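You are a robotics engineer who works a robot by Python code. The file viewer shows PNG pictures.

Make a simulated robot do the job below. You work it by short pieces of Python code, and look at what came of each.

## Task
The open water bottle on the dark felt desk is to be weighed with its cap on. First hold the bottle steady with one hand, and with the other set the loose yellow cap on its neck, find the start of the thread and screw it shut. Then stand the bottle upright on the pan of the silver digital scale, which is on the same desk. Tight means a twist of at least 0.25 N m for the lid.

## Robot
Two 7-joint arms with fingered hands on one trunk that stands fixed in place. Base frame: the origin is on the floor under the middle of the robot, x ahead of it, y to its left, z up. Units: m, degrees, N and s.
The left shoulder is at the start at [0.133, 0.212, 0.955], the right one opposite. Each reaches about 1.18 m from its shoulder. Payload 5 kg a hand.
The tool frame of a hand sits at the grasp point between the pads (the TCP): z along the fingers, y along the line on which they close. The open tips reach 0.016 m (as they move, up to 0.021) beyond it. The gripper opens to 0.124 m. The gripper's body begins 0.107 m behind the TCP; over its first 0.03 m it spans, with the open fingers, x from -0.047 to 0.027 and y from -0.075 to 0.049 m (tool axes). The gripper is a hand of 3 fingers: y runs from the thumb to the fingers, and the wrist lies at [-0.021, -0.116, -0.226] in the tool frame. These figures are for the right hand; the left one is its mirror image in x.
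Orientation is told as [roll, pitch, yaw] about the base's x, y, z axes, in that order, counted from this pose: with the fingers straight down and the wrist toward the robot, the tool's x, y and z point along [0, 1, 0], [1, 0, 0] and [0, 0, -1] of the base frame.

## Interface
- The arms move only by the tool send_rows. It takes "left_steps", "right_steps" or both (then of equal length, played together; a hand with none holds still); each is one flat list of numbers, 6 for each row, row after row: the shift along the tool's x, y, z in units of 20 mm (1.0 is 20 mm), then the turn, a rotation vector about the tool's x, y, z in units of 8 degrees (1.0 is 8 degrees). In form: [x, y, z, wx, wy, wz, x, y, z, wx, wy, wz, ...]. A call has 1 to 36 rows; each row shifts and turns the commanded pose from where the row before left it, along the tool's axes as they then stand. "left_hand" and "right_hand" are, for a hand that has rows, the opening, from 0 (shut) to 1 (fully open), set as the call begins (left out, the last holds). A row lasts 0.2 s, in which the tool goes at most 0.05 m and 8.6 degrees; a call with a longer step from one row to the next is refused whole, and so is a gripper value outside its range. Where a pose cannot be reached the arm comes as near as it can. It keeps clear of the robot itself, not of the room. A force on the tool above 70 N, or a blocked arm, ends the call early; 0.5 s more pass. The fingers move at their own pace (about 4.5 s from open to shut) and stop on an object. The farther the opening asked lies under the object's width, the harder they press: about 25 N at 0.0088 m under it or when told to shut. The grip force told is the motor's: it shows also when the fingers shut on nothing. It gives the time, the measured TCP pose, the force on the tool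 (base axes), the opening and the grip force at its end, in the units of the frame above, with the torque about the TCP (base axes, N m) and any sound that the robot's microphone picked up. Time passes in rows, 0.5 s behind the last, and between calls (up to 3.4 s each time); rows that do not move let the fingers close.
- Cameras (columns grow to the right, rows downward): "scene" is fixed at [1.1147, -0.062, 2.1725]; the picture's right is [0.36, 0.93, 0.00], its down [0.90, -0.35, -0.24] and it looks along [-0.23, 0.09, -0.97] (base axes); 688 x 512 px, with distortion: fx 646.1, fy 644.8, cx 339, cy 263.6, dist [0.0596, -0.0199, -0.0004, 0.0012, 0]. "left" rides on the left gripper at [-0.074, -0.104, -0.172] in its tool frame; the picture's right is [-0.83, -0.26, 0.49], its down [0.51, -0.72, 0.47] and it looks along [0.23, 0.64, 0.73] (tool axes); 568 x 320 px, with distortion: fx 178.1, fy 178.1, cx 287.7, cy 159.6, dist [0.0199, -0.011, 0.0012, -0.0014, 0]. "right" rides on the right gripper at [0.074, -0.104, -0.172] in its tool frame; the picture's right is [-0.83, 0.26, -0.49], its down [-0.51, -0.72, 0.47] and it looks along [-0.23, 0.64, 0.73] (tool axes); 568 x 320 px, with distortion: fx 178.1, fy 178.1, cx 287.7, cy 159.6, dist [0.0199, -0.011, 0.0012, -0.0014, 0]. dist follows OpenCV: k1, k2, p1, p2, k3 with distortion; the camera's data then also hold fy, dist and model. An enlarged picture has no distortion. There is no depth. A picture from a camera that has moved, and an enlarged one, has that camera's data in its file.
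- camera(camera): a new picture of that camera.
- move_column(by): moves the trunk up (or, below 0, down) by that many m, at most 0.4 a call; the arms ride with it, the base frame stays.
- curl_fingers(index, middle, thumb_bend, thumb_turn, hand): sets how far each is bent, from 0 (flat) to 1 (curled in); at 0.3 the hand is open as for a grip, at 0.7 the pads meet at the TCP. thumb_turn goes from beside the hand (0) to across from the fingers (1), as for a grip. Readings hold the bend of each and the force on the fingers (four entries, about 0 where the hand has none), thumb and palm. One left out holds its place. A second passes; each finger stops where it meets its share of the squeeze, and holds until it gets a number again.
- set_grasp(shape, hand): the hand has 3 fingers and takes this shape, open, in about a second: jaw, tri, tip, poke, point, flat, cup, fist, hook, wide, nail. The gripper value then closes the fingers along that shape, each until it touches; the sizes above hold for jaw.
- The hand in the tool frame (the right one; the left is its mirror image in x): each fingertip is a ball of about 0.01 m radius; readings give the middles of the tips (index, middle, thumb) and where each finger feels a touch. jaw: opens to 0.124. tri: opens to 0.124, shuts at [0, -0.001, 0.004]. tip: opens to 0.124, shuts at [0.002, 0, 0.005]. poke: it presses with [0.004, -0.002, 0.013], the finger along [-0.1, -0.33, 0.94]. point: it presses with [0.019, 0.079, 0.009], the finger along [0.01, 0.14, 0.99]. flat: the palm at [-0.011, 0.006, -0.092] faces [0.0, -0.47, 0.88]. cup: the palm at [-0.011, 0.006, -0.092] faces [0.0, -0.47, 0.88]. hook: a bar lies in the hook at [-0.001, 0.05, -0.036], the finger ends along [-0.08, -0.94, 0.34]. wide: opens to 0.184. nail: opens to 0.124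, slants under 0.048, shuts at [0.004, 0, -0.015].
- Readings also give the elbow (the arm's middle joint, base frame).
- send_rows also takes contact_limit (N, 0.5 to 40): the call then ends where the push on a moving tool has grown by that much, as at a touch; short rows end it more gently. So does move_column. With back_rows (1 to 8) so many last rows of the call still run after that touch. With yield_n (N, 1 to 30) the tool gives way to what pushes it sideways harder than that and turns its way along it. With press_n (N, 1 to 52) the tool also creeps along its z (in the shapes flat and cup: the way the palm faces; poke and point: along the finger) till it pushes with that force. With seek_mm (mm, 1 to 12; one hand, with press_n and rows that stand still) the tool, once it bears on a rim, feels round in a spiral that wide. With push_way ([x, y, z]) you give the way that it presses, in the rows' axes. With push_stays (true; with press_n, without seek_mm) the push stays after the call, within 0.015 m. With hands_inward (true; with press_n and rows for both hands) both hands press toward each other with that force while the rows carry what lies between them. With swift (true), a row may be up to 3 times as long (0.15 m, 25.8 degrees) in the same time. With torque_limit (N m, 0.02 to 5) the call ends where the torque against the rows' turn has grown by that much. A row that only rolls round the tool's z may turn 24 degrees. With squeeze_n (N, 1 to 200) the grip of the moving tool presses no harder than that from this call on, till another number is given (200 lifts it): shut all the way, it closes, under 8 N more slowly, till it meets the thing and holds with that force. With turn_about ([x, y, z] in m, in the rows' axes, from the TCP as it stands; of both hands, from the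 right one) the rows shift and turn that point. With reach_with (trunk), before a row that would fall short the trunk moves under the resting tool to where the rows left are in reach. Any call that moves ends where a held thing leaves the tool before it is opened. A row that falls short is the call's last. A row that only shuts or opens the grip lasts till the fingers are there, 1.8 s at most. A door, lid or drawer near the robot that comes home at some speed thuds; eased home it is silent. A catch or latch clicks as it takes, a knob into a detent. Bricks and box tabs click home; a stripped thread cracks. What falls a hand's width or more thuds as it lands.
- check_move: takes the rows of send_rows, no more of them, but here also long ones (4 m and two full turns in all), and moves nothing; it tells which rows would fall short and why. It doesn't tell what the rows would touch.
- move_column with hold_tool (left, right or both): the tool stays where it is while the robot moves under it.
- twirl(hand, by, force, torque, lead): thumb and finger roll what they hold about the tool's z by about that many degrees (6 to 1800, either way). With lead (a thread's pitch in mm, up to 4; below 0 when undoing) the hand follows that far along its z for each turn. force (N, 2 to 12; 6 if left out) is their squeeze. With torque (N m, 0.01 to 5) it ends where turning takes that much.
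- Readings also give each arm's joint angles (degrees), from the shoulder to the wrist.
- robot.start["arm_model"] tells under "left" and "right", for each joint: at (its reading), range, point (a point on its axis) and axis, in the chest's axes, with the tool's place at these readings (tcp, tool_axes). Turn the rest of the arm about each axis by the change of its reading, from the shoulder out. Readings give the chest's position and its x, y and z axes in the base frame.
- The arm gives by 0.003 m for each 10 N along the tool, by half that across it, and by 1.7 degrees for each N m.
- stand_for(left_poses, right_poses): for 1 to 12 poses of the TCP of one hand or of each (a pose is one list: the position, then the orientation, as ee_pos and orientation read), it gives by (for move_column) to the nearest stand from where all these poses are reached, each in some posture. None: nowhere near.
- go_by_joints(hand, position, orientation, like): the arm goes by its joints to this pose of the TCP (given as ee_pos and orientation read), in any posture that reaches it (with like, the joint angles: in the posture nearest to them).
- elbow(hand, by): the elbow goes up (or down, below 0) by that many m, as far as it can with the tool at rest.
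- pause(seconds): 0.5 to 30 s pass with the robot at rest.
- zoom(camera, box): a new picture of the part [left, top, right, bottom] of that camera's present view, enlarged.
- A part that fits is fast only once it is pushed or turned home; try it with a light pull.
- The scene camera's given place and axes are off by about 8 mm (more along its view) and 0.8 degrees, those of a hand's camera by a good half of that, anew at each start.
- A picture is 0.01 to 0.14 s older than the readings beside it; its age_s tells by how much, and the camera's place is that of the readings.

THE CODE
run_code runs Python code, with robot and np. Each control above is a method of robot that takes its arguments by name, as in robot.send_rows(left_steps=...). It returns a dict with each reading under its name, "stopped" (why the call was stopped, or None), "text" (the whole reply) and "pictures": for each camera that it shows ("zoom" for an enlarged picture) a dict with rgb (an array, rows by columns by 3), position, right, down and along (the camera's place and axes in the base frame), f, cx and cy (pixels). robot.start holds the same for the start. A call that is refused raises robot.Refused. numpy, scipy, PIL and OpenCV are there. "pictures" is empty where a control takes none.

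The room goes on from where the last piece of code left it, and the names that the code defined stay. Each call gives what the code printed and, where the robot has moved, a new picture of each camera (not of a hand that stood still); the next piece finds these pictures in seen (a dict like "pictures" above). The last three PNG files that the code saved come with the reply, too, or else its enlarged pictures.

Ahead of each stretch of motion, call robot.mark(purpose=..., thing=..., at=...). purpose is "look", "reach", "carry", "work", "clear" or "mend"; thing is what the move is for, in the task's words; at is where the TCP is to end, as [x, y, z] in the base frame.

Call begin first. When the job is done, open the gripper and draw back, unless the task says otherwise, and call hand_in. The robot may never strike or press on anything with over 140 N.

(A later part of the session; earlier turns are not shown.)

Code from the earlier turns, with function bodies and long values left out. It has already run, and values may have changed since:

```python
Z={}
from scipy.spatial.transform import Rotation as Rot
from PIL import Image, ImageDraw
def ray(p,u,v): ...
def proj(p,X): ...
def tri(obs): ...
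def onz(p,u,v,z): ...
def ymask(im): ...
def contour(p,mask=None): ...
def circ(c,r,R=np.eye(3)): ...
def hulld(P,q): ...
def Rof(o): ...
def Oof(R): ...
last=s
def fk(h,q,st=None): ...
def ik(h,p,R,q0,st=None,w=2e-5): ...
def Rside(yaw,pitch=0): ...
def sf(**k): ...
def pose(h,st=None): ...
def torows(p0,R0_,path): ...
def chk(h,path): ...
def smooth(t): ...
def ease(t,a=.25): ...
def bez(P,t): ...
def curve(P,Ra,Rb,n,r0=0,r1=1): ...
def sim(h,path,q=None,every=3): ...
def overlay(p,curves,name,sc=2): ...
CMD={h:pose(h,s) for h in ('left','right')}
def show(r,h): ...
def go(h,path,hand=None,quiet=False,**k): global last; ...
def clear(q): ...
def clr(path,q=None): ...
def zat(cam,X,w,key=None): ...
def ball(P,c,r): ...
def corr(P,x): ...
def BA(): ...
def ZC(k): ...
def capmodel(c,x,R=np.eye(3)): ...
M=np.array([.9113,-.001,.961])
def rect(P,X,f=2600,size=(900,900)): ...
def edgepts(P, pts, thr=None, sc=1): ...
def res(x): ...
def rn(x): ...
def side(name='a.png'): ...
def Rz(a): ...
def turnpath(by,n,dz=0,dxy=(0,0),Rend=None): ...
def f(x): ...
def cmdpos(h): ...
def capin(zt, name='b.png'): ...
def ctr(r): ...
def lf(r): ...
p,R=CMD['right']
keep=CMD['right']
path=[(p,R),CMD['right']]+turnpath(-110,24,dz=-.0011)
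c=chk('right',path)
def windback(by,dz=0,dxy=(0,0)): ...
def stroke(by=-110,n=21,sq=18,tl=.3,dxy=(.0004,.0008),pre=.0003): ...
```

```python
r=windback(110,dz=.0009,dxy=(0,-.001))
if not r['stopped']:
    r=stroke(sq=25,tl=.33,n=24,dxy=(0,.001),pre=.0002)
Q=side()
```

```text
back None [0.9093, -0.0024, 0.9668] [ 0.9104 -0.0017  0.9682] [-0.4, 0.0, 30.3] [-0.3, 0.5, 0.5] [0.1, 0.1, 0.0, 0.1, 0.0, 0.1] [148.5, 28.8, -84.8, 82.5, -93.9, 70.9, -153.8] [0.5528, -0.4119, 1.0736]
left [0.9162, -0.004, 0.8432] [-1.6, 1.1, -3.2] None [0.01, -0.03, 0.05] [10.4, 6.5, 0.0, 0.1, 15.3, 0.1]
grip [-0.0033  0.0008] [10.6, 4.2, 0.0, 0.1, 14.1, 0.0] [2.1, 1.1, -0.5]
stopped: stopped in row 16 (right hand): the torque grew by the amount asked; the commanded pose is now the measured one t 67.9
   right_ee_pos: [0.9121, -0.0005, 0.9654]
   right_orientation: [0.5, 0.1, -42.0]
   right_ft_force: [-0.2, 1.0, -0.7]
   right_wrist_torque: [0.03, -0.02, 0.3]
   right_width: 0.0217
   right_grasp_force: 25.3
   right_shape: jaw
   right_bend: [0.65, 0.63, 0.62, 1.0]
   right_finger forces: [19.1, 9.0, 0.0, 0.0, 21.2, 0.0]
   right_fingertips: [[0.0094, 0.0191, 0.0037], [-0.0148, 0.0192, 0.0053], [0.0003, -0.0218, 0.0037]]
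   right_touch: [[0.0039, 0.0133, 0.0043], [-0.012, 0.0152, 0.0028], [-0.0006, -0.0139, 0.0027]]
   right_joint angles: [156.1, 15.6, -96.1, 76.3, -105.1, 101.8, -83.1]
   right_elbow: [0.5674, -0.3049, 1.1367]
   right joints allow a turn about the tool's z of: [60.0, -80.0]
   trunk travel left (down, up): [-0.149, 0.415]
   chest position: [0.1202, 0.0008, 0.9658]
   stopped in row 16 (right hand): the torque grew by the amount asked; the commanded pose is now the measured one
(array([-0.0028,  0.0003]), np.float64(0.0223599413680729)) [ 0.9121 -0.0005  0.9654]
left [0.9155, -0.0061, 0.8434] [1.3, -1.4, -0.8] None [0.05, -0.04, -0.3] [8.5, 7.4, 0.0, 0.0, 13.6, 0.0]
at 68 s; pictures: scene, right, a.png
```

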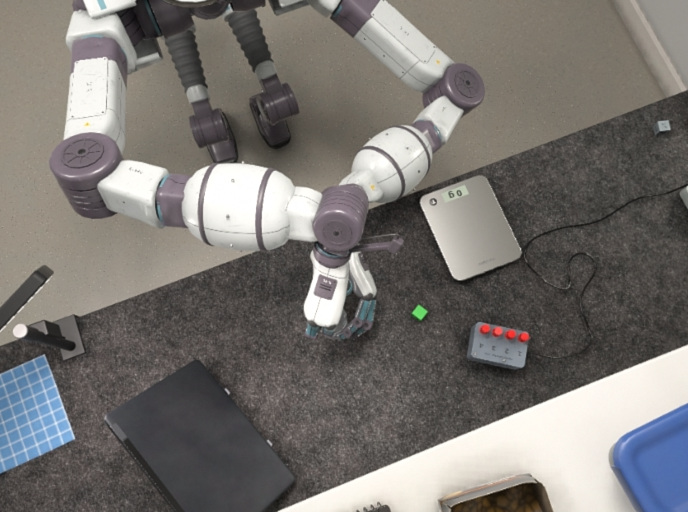

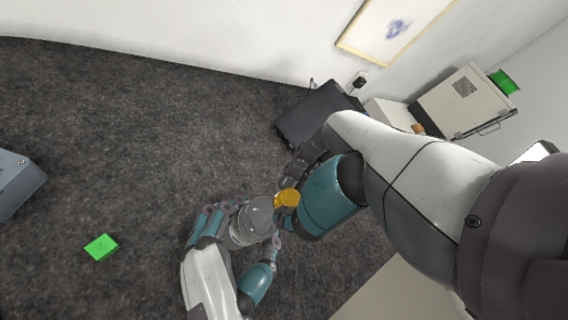

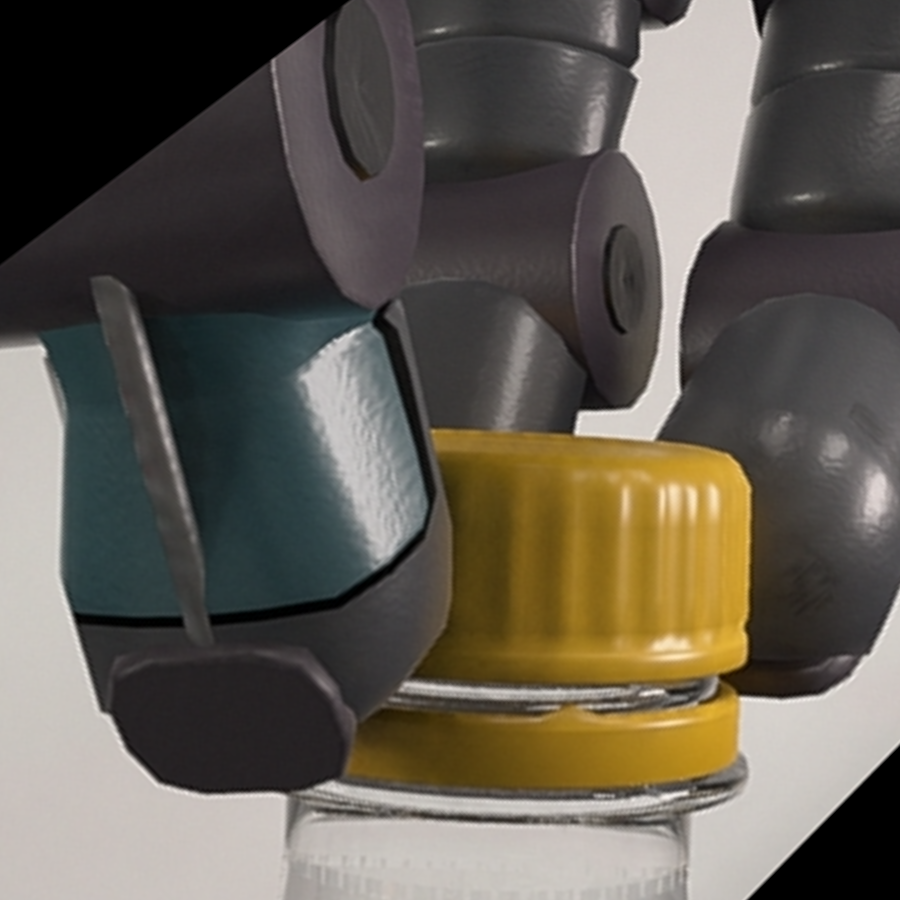

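```python
for k in last:
    if k.startswith('left'):print(k,last[k])
Z['sn8']=robot.zoom(camera='scene',box=[290,285,385,356])['pictures']['zoom'];zat('right',M-[0,0,.05],170,'rx');
```

```text
left_ee_pos [0.9155, -0.0061, 0.8434]
left_orientation [-67.7, -0.4, 34.0]
left_ft_force [1.3, -1.4, -0.8]
left_wrist_torque [0.05, -0.04, -0.3]
left_width 0.0497
left_grasp_force 18.5
left_shape jaw
left_bend [0.56, 0.54, 0.53, 1.0]
left_finger forces [8.5, 7.4, 0.0, 0.0, 13.6, 0.0]
left_fingertips [[-0.0083, 0.0321, 0.0045], [0.0163, 0.0344, 0.0057], [-0.0006, -0.0376, 0.0025]]
left_touch [[-0.0074, 0.0252, 0.0027], [0.0166, 0.028, 0.0027], [0.0016, -0.0305, 0.0026]]
left_joint angles [103.6, 37.2, -58.7, 111.8, 16.8, -60.2, 130.4]
left_elbow [0.4931, 0.474, 0.773]
at 68 s; pictures: 187_zoom.png, 189_zoom.png
```

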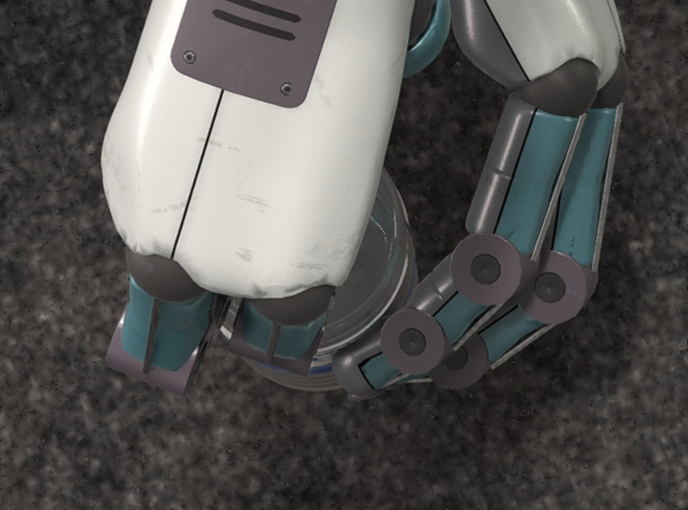

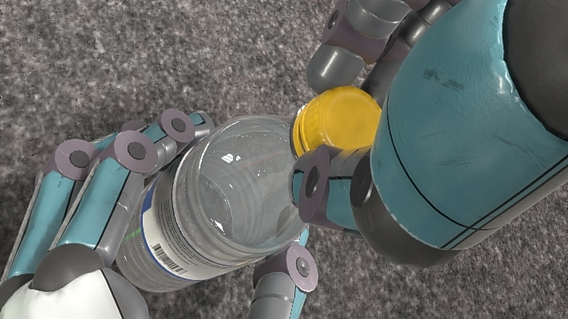

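```python
path=turnpath(-14,10,dz=0)
path=[CMD['right']]*2+path
robot.mark(purpose='work',thing='yellow cap',at=list(path[-1][0]))
r=go('right',path,torque_limit=.11,left_steps=[0.]*(6*len(path)),left_hand=0,squeeze_n=25)
print(ctr(r));lf(r);print(r['left_width'],r['left_grasp_force'],r['left_touch']);Q=side()
```

```text
stopped: None t 70.6
   right_ee_pos: [0.9125, -0.001, 0.9653]
   right_orientation: [0.2, 0.1, -56.5]
   right_ft_force: [3.0, 2.5, -0.1]
   right_wrist_torque: [0.01, 0.0, 0.08]
   right_width: 0.021
   right_grasp_force: 25.2
   right_shape: jaw
   right_bend: [0.7, 0.63, 0.64, 1.0]
   right_finger forces: [6.1, 12.9, 0.0, 0.0, 17.6, 0.1]
   right_fingertips: [[0.0087, 0.0142, 0.0033], [-0.0158, 0.0213, 0.0048], [0.0053, -0.0175, 0.0022]]
   right_touch: [[0.0021, 0.01, 0.0033], [-0.0134, 0.0147, 0.0029], [-0.0002, -0.0119, 0.0021]]
   right_joint angles: [155.9, 11.7, -97.0, 70.6, -103.2, 109.1, -72.6]
   right_elbow: [0.5734, -0.271, 1.1405]
   left joints allow a turn about the tool's z of: [360.0, -100.0]
   right joints allow a turn about the tool's z of: [50.0, -100.0]
   trunk travel left (down, up): [-0.149, 0.415]
   chest position: [0.1204, 0.001, 0.9658]
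(array([-0.0087,  0.    ]), np.float64(0.0224264795082982))
left [0.9155, -0.0055, 0.8442] [-3.0, -1.9, -1.7] None [0.23, -0.29, -0.05] [10.7, 8.8, 0.0, 0.0, 22.3, 0.0]
0.0484 25.2 [[-0.0078, 0.0233, 0.0037], [0.017, 0.0263, 0.0034], [0.0003, -0.0312, 0.0017]]
at 71 s; pictures: scene, right, a.png
```

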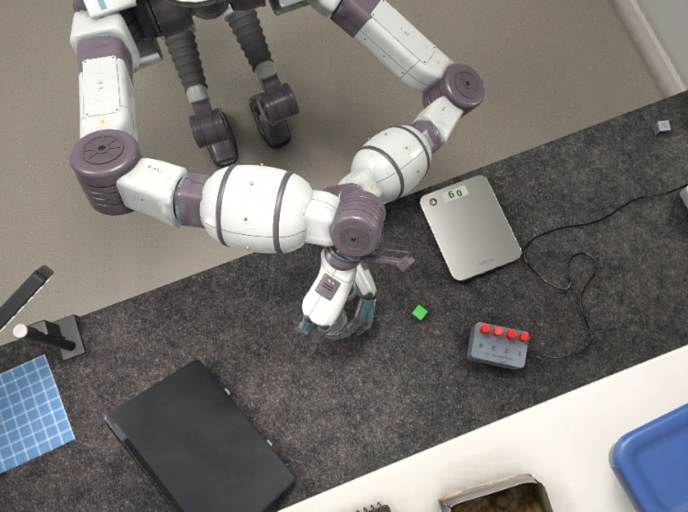

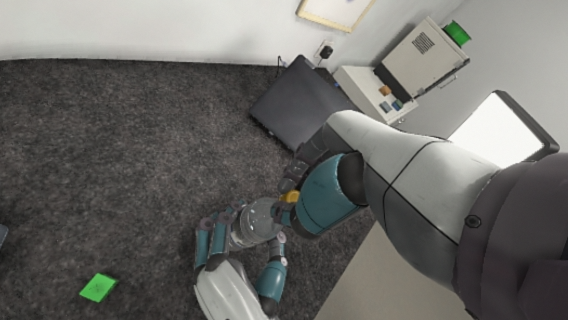

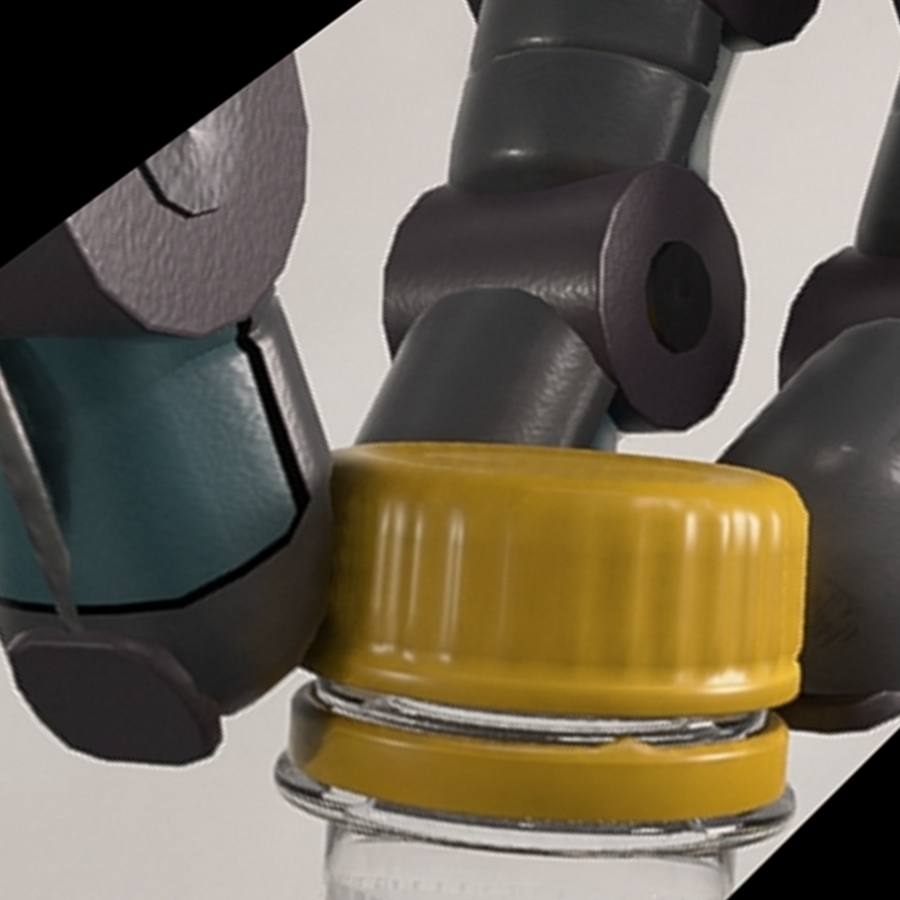

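```python
robot.mark(purpose='clear',thing='yellow cap',at=list(CMD['right'][0]))
r=go('right',[CMD['right']]*2,hand=.38)
lf(r);print(r['left_orientation'],r['left_width'],r['left_grasp_force'],r['left_touch']);Q=side()
Z['sn9']=robot.zoom(camera='scene',box=[295,293,367,347])['pictures']['zoom'];Image.fromarray(Z['sn9']['rgb']).save('b.png')
zat('right',M-[0,0,.05],190,'rx');Image.fromarray(Z['rx']['rgb']).resize((1136,638),Image.LANCZOS).save('c.png')
```

```text
stopped: None t 72.3
   right_ee_pos: [0.9132, -0.0019, 0.966]
   right_orientation: [0.3, 0.2, -56.6]
   right_ft_force: [-0.8, 0.0, 0.7]
   right_mean force: [1.05, 1.26, -0.46]
   right_wrist_torque: [0.0, 0.02, -0.03]
   right_width: 0.0477
   right_grasp_force: 0.0
   right_shape: jaw
   right_bend: [0.55, 0.55, 0.54, 1.0]
   right_finger forces: [0.0, 0.1, 0.0, 0.0, 0.0, 0.1]
   right_fingertips: [[0.0077, 0.0327, 0.0046], [-0.0152, 0.0326, 0.0043], [0.0, -0.035, 0.0046]]
   right_joint angles: [156.0, 11.8, -97.0, 70.5, -103.2, 109.2, -72.6]
   right_elbow: [0.5734, -0.271, 1.1405]
   right joints allow a turn about the tool's z of: [50.0, -100.0]
   trunk travel left (down, up): [-0.149, 0.415]
   chest position: [0.1204, 0.001, 0.9658]
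left [0.9164, -0.0046, 0.8437] [0.4, 0.0, -4.9] [-1.05, -0.99, -3.31] [0.0, -0.04, 0.01] [13.3, 7.3, 0.1, 0.0, 20.6, 0.0]
[-67.8, -0.2, 34.5] 0.0482 25.2 [[-0.007, 0.0247, 0.0028], [0.0172, 0.0251, 0.0026], [-0.0024, -0.0292, 0.0023]]
at 72 s; pictures: scene, right, a.png, b.png, c.png
```

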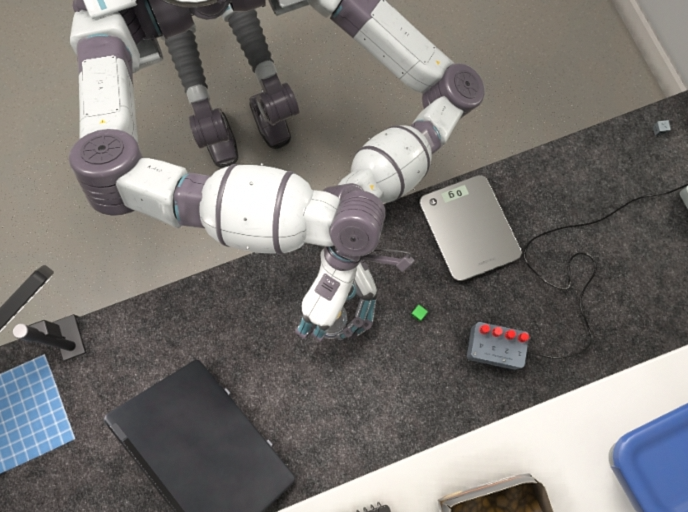

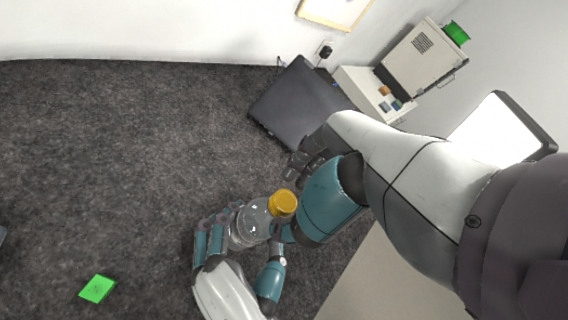

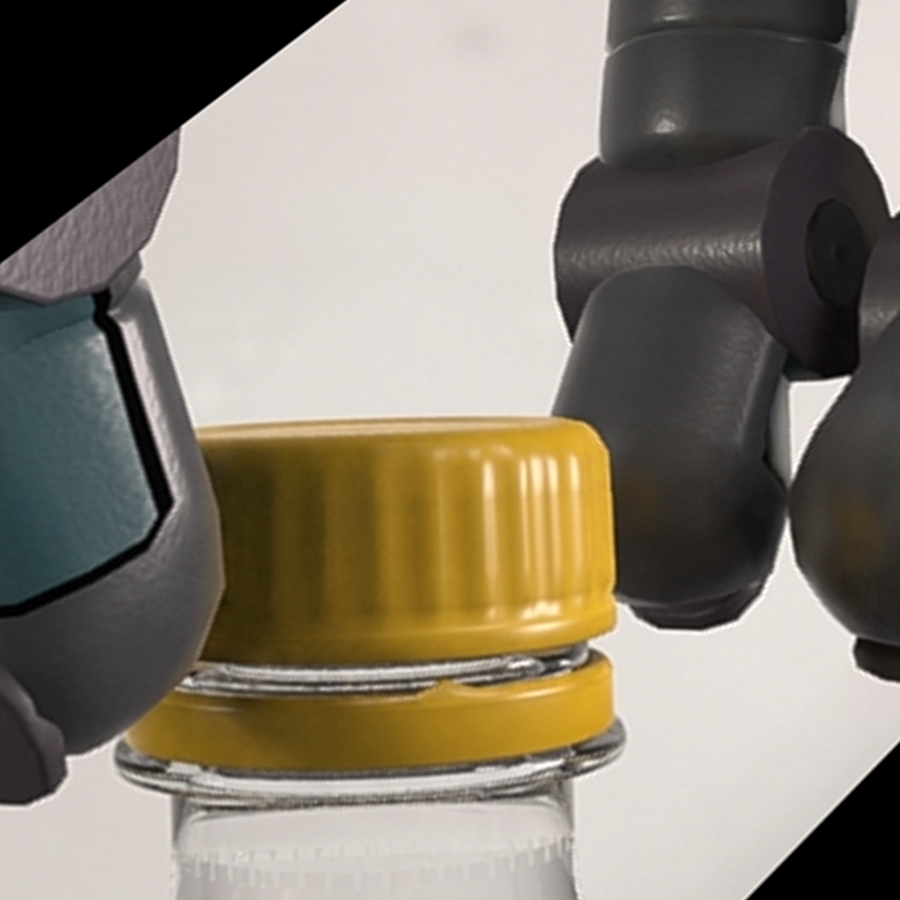

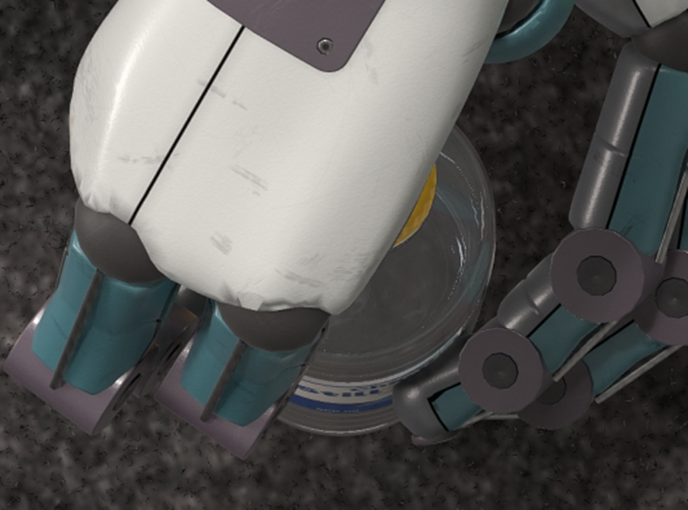

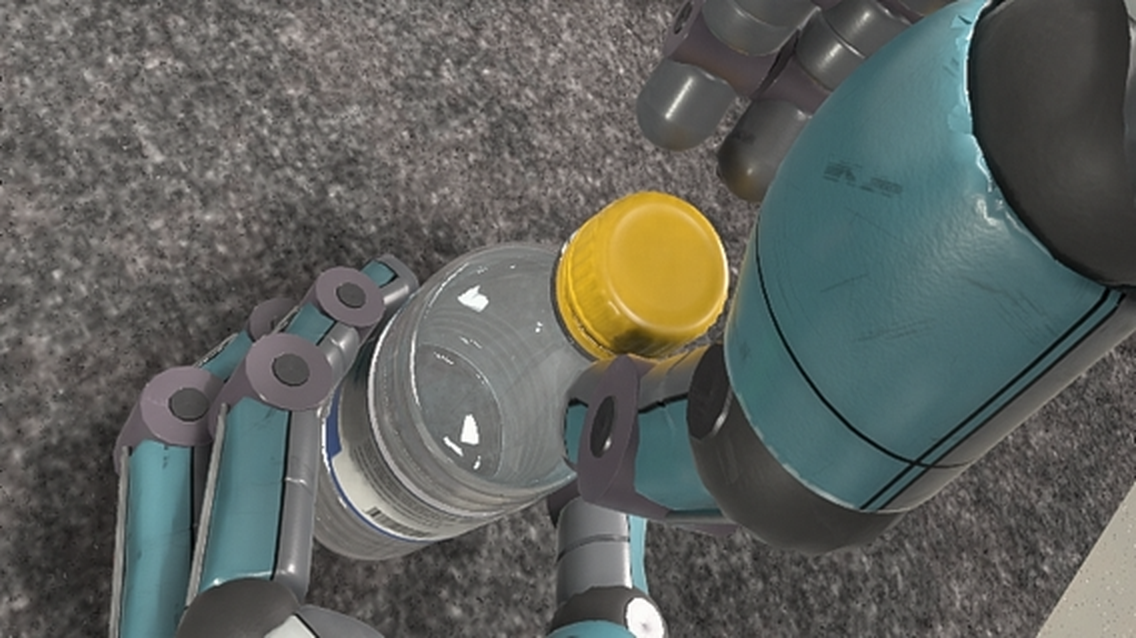

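```python
zat('left',[.91,0,.86],340,'lx')
QL=rect(ZC('lx'),np.array([.91,0,.875]),f=800,size=(600,900));QR=rect(ZC('rx'),np.array([.91,0,.89]),f=1800,size=(700,900))
def bottle(b,t):
    b=np.array(b);ax=np.array(t)-b;ax/=np.linalg.norm(ax);Rb=Rot.align_vectors([ax],[[0,0,1]])[0].as_matrix()
    return [circ(b+ax*h,r_,Rb)[::2] for h,r_ in [(0,.026),(.008,.0305),(.06,.0305),(.125,.0305),(.1967,.0158),(.213,.0153)]]
overlay(QL,bottle([.906,-.002,.7515],[.913,.003,.965]),'a.png',1);overlay(QR,bottle([.906,-.002,.7515],[.913,.003,.965]),'b.png',1)
overlay(ZC('sn5'),bottle([.9113,-.001,.75],[.9113,-.001,.965]),'c1.png',1);overlay(ZC('sn9'),bottle([.906,-.002,.7515],[.913,.003,.965]),'c2.png',1)
Image.fromarray(np.hstack([np.array(Image.open(n)) for n in ('c1.png','c2.png')])).save('c.png')
import os;os.remove('c1.png');os.remove('c2.png')
```

```text
at 72 s; pictures: a.png, b.png, c.png
```

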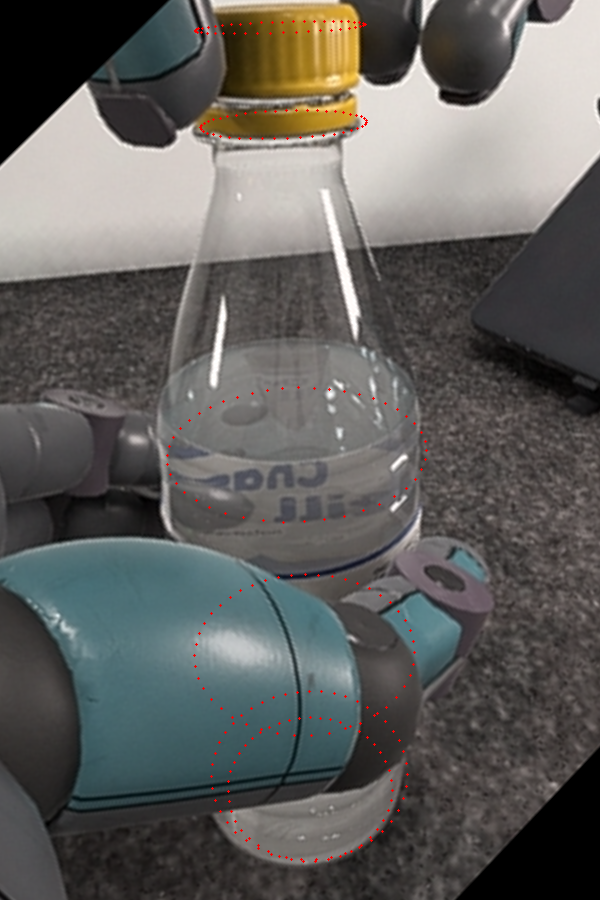

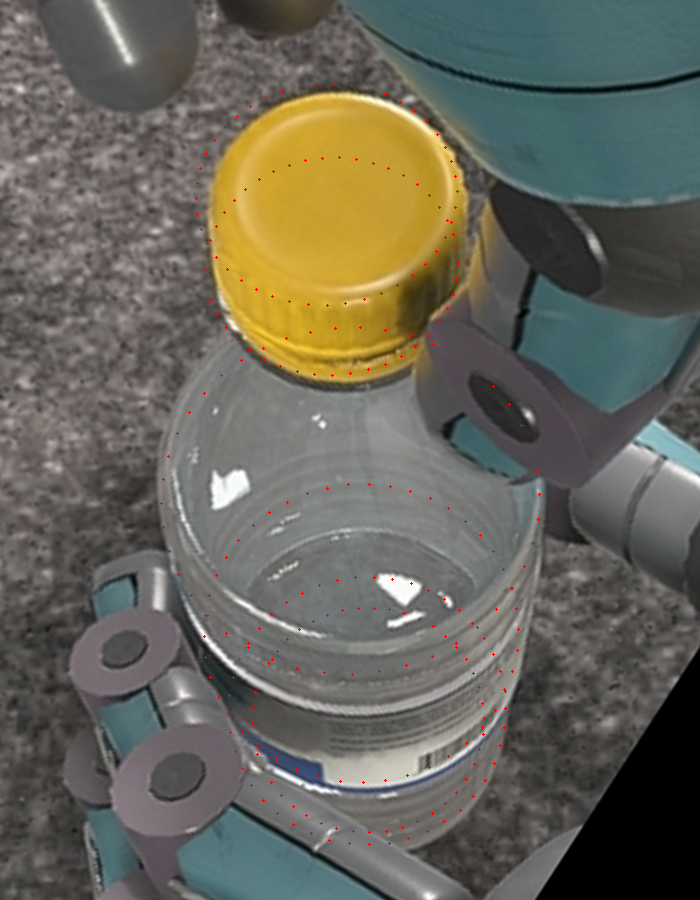

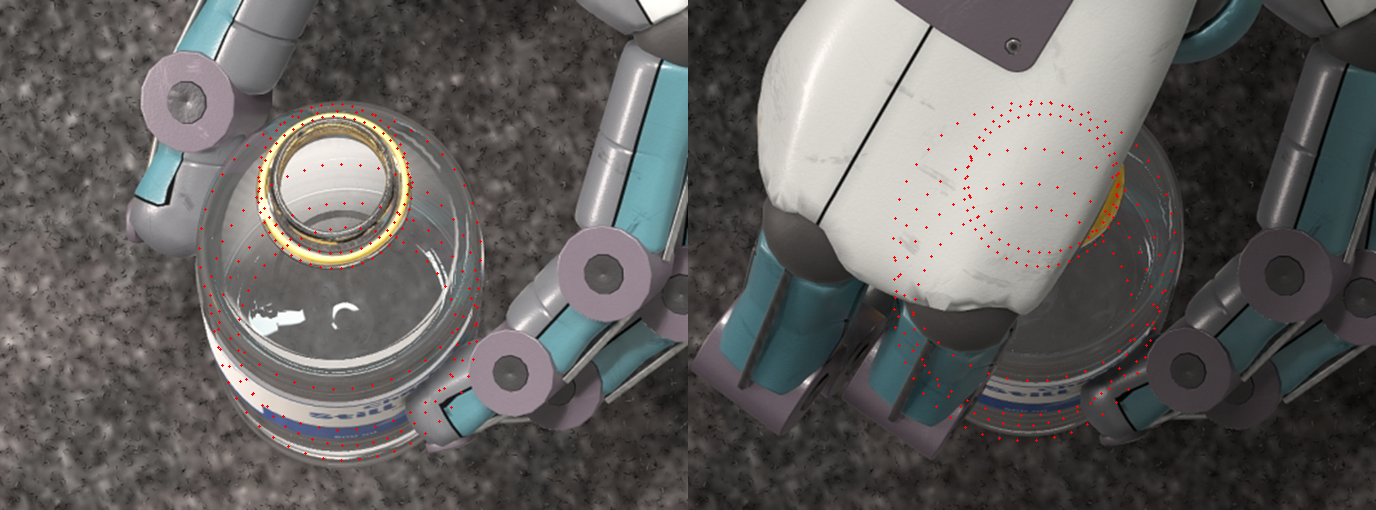

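```python
b=np.array([.9045,-.0005,.7515]);t=np.array([.912,.005,.965]);ax=(t-b)/np.linalg.norm(t-b)
Rf=Rot.align_vectors([[0,0,1]],[ax])[0].as_matrix()
p,R=CMD['left'];t2=np.array([.9125,-.0005,.965]);p2=t2+Rf@(p-t);R2=Rf@R
path=curve([p,p2],R,R2,4)+[(p2-[0,0,d],R2) for d in (.001,.0018,.0018,.0018)]
robot.mark(purpose='mend',thing='water bottle',at=list(path[-1][0]))
r=go('left',path);print(r['right_ee_pos'],r['right_finger forces'])
Q=side();capin(.0005)
```

```text
stopped: None t 74.2
   left_ee_pos: [0.9201, -0.0069, 0.8434]
   left_orientation: [-67.8, -2.9, 34.5]
   left_ft_force: [0.5, -0.7, -0.2]
   left_mean force: [0.44, 0.15, -1.14]
   left_wrist_torque: [-0.02, -0.06, 0.0]
   left_width: 0.0484
   left_grasp_force: 25.0
   left_shape: jaw
   left_bend: [0.56, 0.54, 0.56, 1.0]
   left_finger forces: [12.7, 9.3, 0.0, 0.0, 21.2, 0.0]
   left_fingertips: [[-0.0074, 0.031, 0.005], [0.0156, 0.0338, 0.005], [-0.0013, -0.0369, 0.0031]]
   left_touch: [[-0.0077, 0.0254, 0.0025], [0.016, 0.0265, 0.0027], [-0.0014, -0.0306, 0.0026]]
   left_joint angles: [103.2, 36.5, -58.9, 111.4, 13.7, -59.9, 130.0]
   left_elbow: [0.494, 0.4737, 0.7714]
   left joints allow a turn about the tool's z of: [350.0, -100.0]
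   trunk travel left (down, up): [-0.149, 0.415]
   chest position: [0.1201, 0.001, 0.9658]
[0.9129, -0.0019, 0.9661] [0.0, 0.0, 0.1, 0.0, 0.1, 0.0]
cap in tool (camera) [-0.0022 -0.004 ]
at 74 s; pictures: scene, left, a.png, b.png
```

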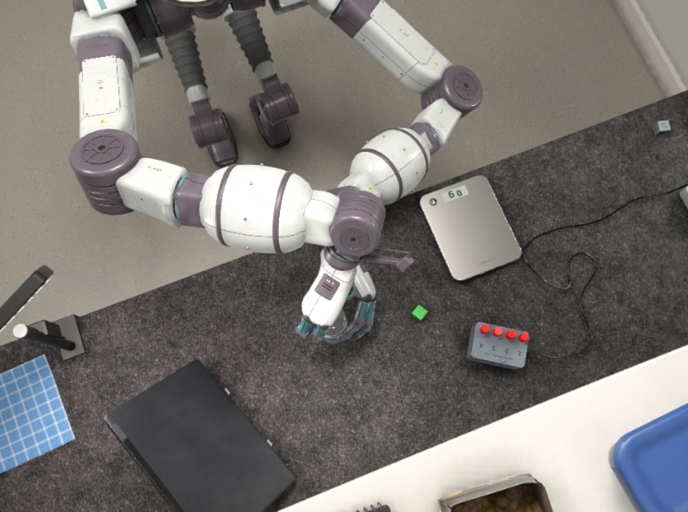

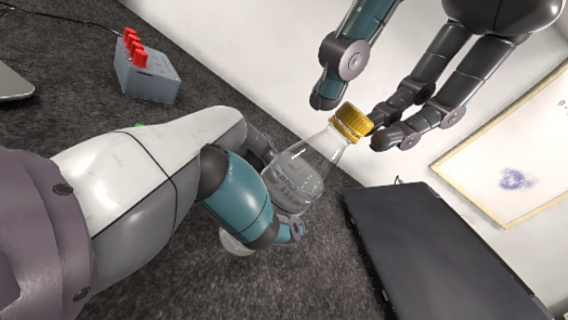

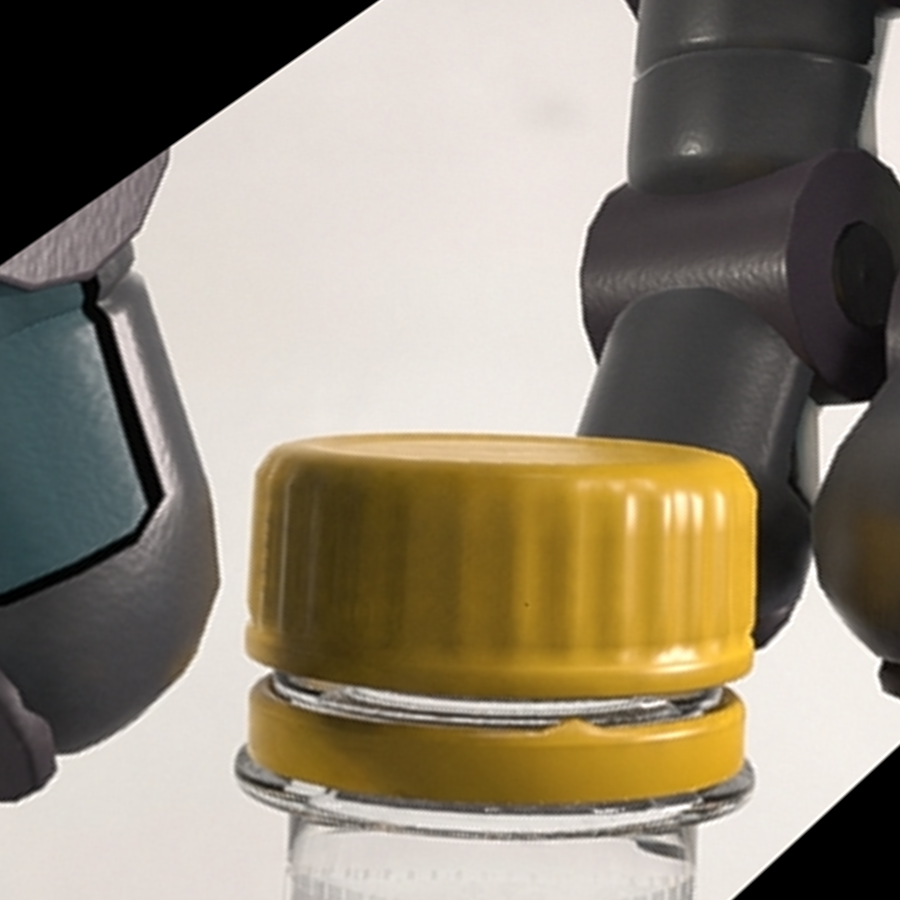

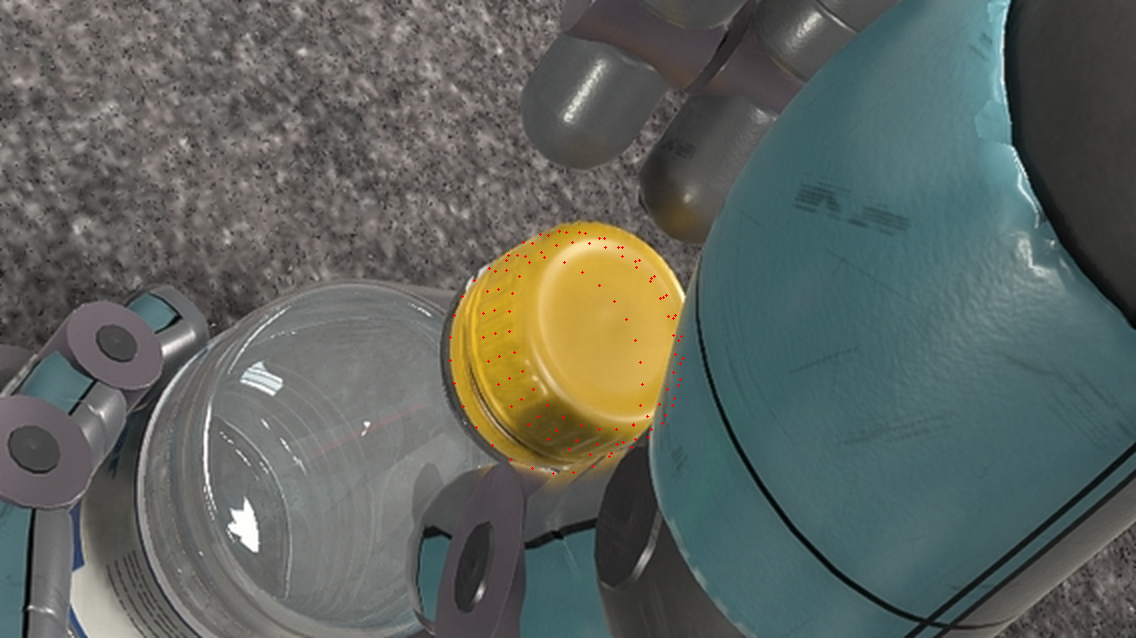

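```python
p,R=CMD['right'];t=p-.004*R[:,0]+[0,-.0004,.0006]
robot.mark(purpose='work',thing='yellow cap',at=list(t))
r=go('right',curve([p,t],R,R,2)+[(t,R)]*5,hand=0,squeeze_n=25)
print(ctr(r),t);lf(r);Q=side()
```

```text
stopped: None t 76.0
   right_ee_pos: [0.908, -0.005, 0.9665]
   right_orientation: [0.3, 0.1, -56.6]
   right_ft_force: [1.5, 0.1, 0.0]
   right_mean force: [0.6, -0.04, 0.28]
   right_wrist_torque: [-0.04, -0.04, 0.03]
   right_width: 0.0201
   right_grasp_force: 24.6
   right_shape: jaw
   right_bend: [0.63, 0.66, 0.62, 1.0]
   right_finger forces: [15.4, 6.1, 0.0, 0.0, 20.5, 0.0]
   right_fingertips: [[0.0086, 0.0203, 0.0046], [-0.0164, 0.0158, 0.0051], [-0.0011, -0.0235, 0.003]]
   right_touch: [[0.0052, 0.0146, 0.005], [-0.0107, 0.0111, 0.0045], [-0.0006, -0.0166, 0.0031]]
   right_joint angles: [156.1, 12.3, -96.9, 71.5, -103.2, 109.3, -72.3]
   right_elbow: [0.5715, -0.2827, 1.1392]
   right joints allow a turn about the tool's z of: [50.0, -100.0]
   trunk travel left (down, up): [-0.149, 0.415]
   chest position: [0.1201, 0.001, 0.9658]
(array([-0.0005, -0.0007]), np.float64(0.022855702559779104)) [ 0.9092 -0.0035  0.966 ]
left [0.9199, -0.0072, 0.8435] [0.0, -1.5, -1.0] [0.52, -0.02, 0.42] [-0.08, -0.06, 0.0] [12.1, 9.2, 0.0, 0.0, 21.7, 0.0]
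at 76 s; pictures: scene, right, a.png
```

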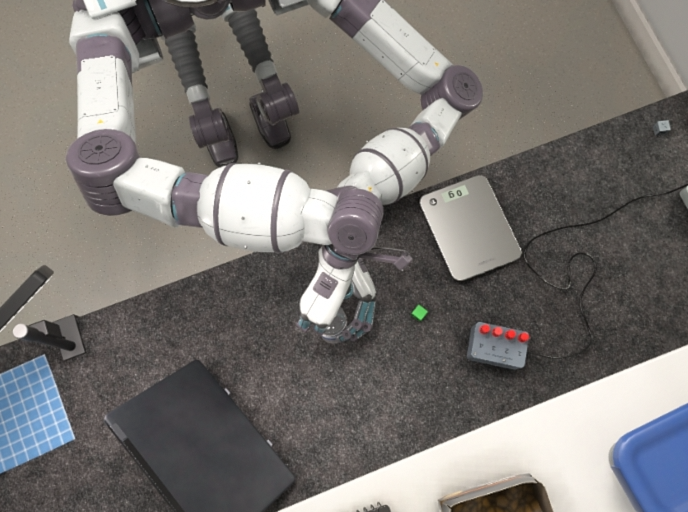

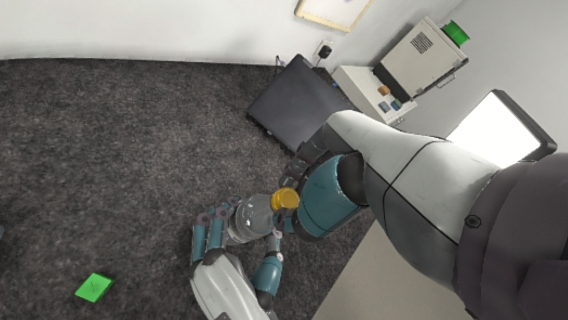

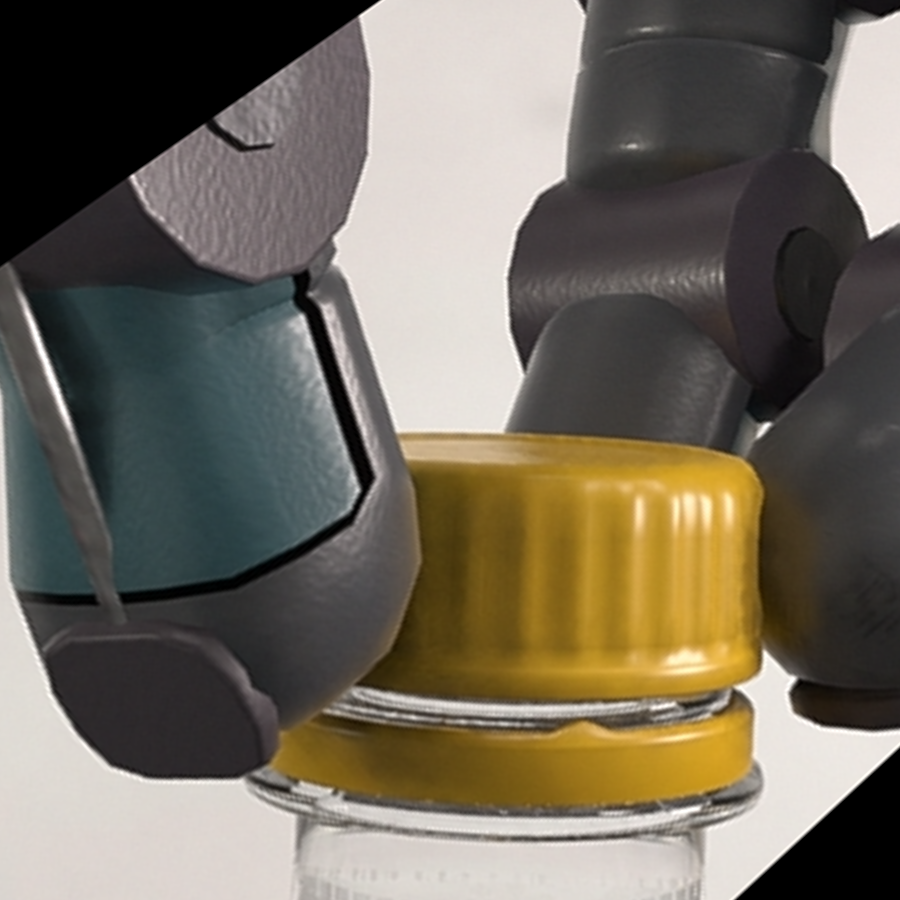

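```python
co=np.array([-.0005,-.0005,.005])
path=turnpath(-30,11,dz=-.0002)
robot.mark(purpose='work',thing='yellow cap',at=list(path[-1][0]))
r=go('right',path,torque_limit=.36,contact_limit=10)
print(ctr(r));lf(r);print(r['left_width'],r['left_touch']);Q=side()
```

```text
stopped: stopped in row 11 (right hand): the torque grew by the amount asked; the commanded pose is now the measured one t 79.5
   right_ee_pos: [0.9079, -0.0048, 0.966]
   right_orientation: [0.6, -0.2, -84.0]
   right_ft_force: [0.8, 0.8, 0.4]
   right_wrist_torque: [-0.02, -0.07, 0.35]
   right_width: 0.0187
   right_grasp_force: 25.3
   right_shape: jaw
   right_bend: [0.65, 0.65, 0.62, 1.0]
   right_finger forces: [18.0, 8.5, 0.1, 0.0, 22.9, 0.0]
   right_fingertips: [[0.008, 0.0181, 0.0057], [-0.0156, 0.0179, 0.005], [-0.0011, -0.0235, 0.003]]
   right_touch: [[0.0046, 0.012, 0.005], [-0.0122, 0.0128, 0.0041], [-0.0008, -0.0155, 0.0033]]
   right_joint angles: [161.1, 3.3, -111.1, 57.7, -85.6, 114.3, -53.1]
   right_elbow: [0.5603, -0.2068, 1.1663]
   right joints allow a turn about the tool's z of: [20.0, -130.0]
   trunk travel left (down, up): [-0.149, 0.415]
   chest position: [0.1201, 0.0009, 0.9658]
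   stopped in row 11 (right hand): the torque grew by the amount asked; the commanded pose is now the measured one
(array([-0.0036, -0.0011]), np.float64(0.022494045198218036))
left [0.9201, -0.0085, 0.8443] [-0.7, -0.4, -1.0] None [-0.04, 0.02, -0.38] [12.0, 10.6, 0.0, 0.1, 21.3, 0.1]
0.0486 [[-0.0078, 0.0251, 0.0031], [0.0161, 0.0292, 0.0028], [0.0012, -0.0288, 0.0014]]
at 80 s; pictures: scene, right, a.png
```

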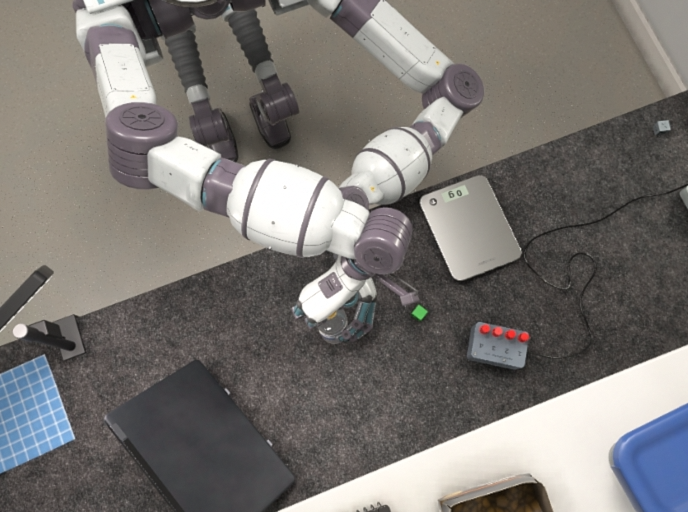

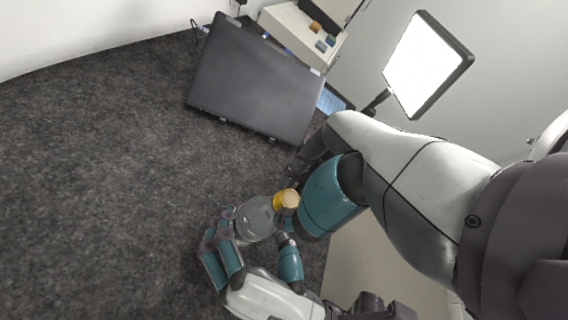

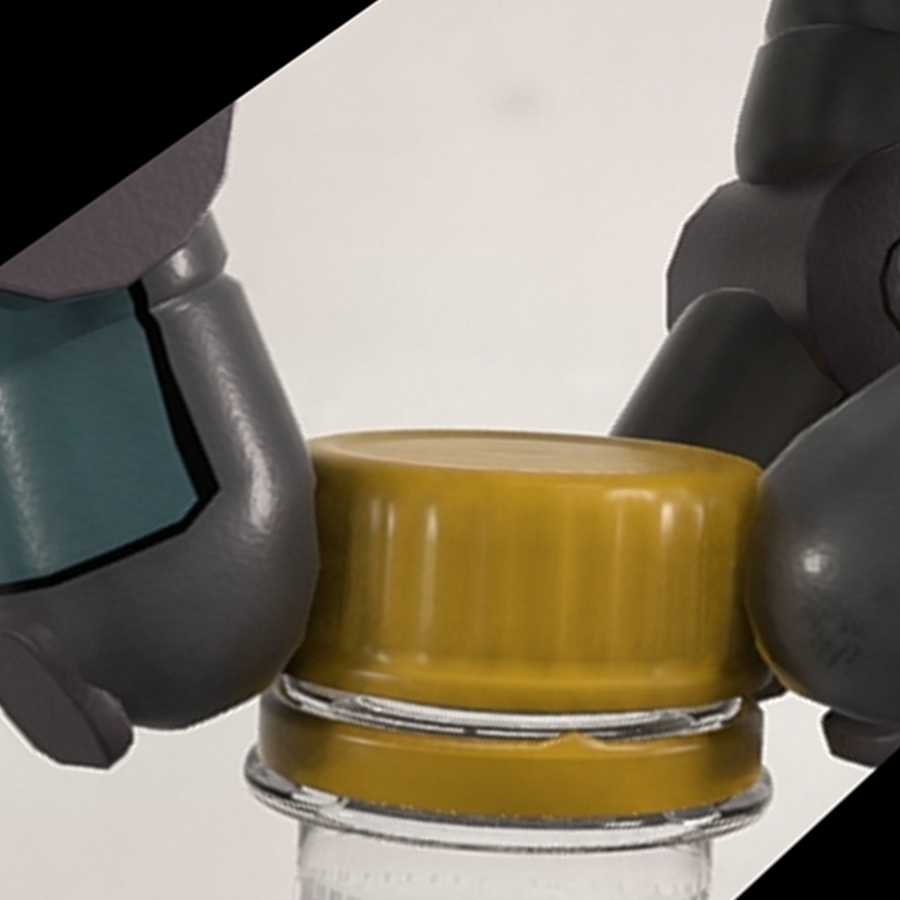

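```python
p,R=CMD['right'];e=np.array([.85,-.09,1.07])
path=[(p,R)]+curve([p,p+[0,0,.07],p+[-.01,-.02,.104],e],R,Rof([0,0,-40]),11,.1,1)
q=np.array(last['right_joint angles']);cl=[]
for P,Qr in path:
    q,_=ik('right',P,Qr,q);cl.append(clear(q))
c=chk('right',path);print(np.round(cl,3),c['text'])
if min(cl)>.04 and 'every row is in reach' in c['text']:
    robot.mark(purpose='clear',thing='yellow cap',at=list(e))
    r=go('right',path,hand=.48);lf(r);print(r['left_orientation'],r['left_width'])
    zat('left',[.91,0,.86],340,'lx');zat('right',[.91,0,.86],130,'rx')
    Z['sn9']=robot.zoom(camera='scene',box=[295,293,367,347])['pictures']['zoom']
```

```text
[0.207 0.208 0.21  0.211 0.206 0.199 0.191 0.184 0.173 0.166 0.162 0.16 ] every row is in reach
right fingertips at the last pose, as now bent (base frame): [[0.87, -0.094, 1.064], [0.854, -0.113, 1.064], [0.832, -0.074, 1.066]]
stopped: None t 84.3
   right_ee_pos: [0.8506, -0.0877, 1.0696]
   right_orientation: [0.0, 0.3, -40.5]
   right_ft_force: [0.0, 0.7, -0.9]
   right_wrist_torque: [-0.01, 0.01, -0.01]
   right_width: 0.0593
   right_grasp_force: 0.1
   right_shape: jaw
   right_bend: [0.51, 0.51, 0.51, 1.0]
   right_finger forces: [0.1, 0.0, 0.0, 0.1, 0.1, 0.0]
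   right_fingertips: [[0.0087, 0.0397, 0.005], [-0.0147, 0.04, 0.0054], [-0.0006, -0.0405, 0.0034]]
   right_joint angles: [169.8, 25.2, -101.7, 84.8, -94.5, 101.9, -87.6]
   right_elbow: [0.4975, -0.383, 1.2124]
   right joints allow a turn about the tool's z of: [20.0, -80.0]
   trunk travel left (down, up): [-0.149, 0.415]
   chest position: [0.1194, 0.0007, 0.965]
left [0.9202, -0.0065, 0.8444] [-0.1, -0.2, -4.3] None [-0.05, -0.02, -0.01] [11.7, 9.1, 0.0, 0.1, 21.3, 0.0]
[-67.8, -2.7, 33.8] 0.0485
at 84 s; pictures: scene, right, 220_zoom.png, 222_zoom.png, 223_zoom.png
```

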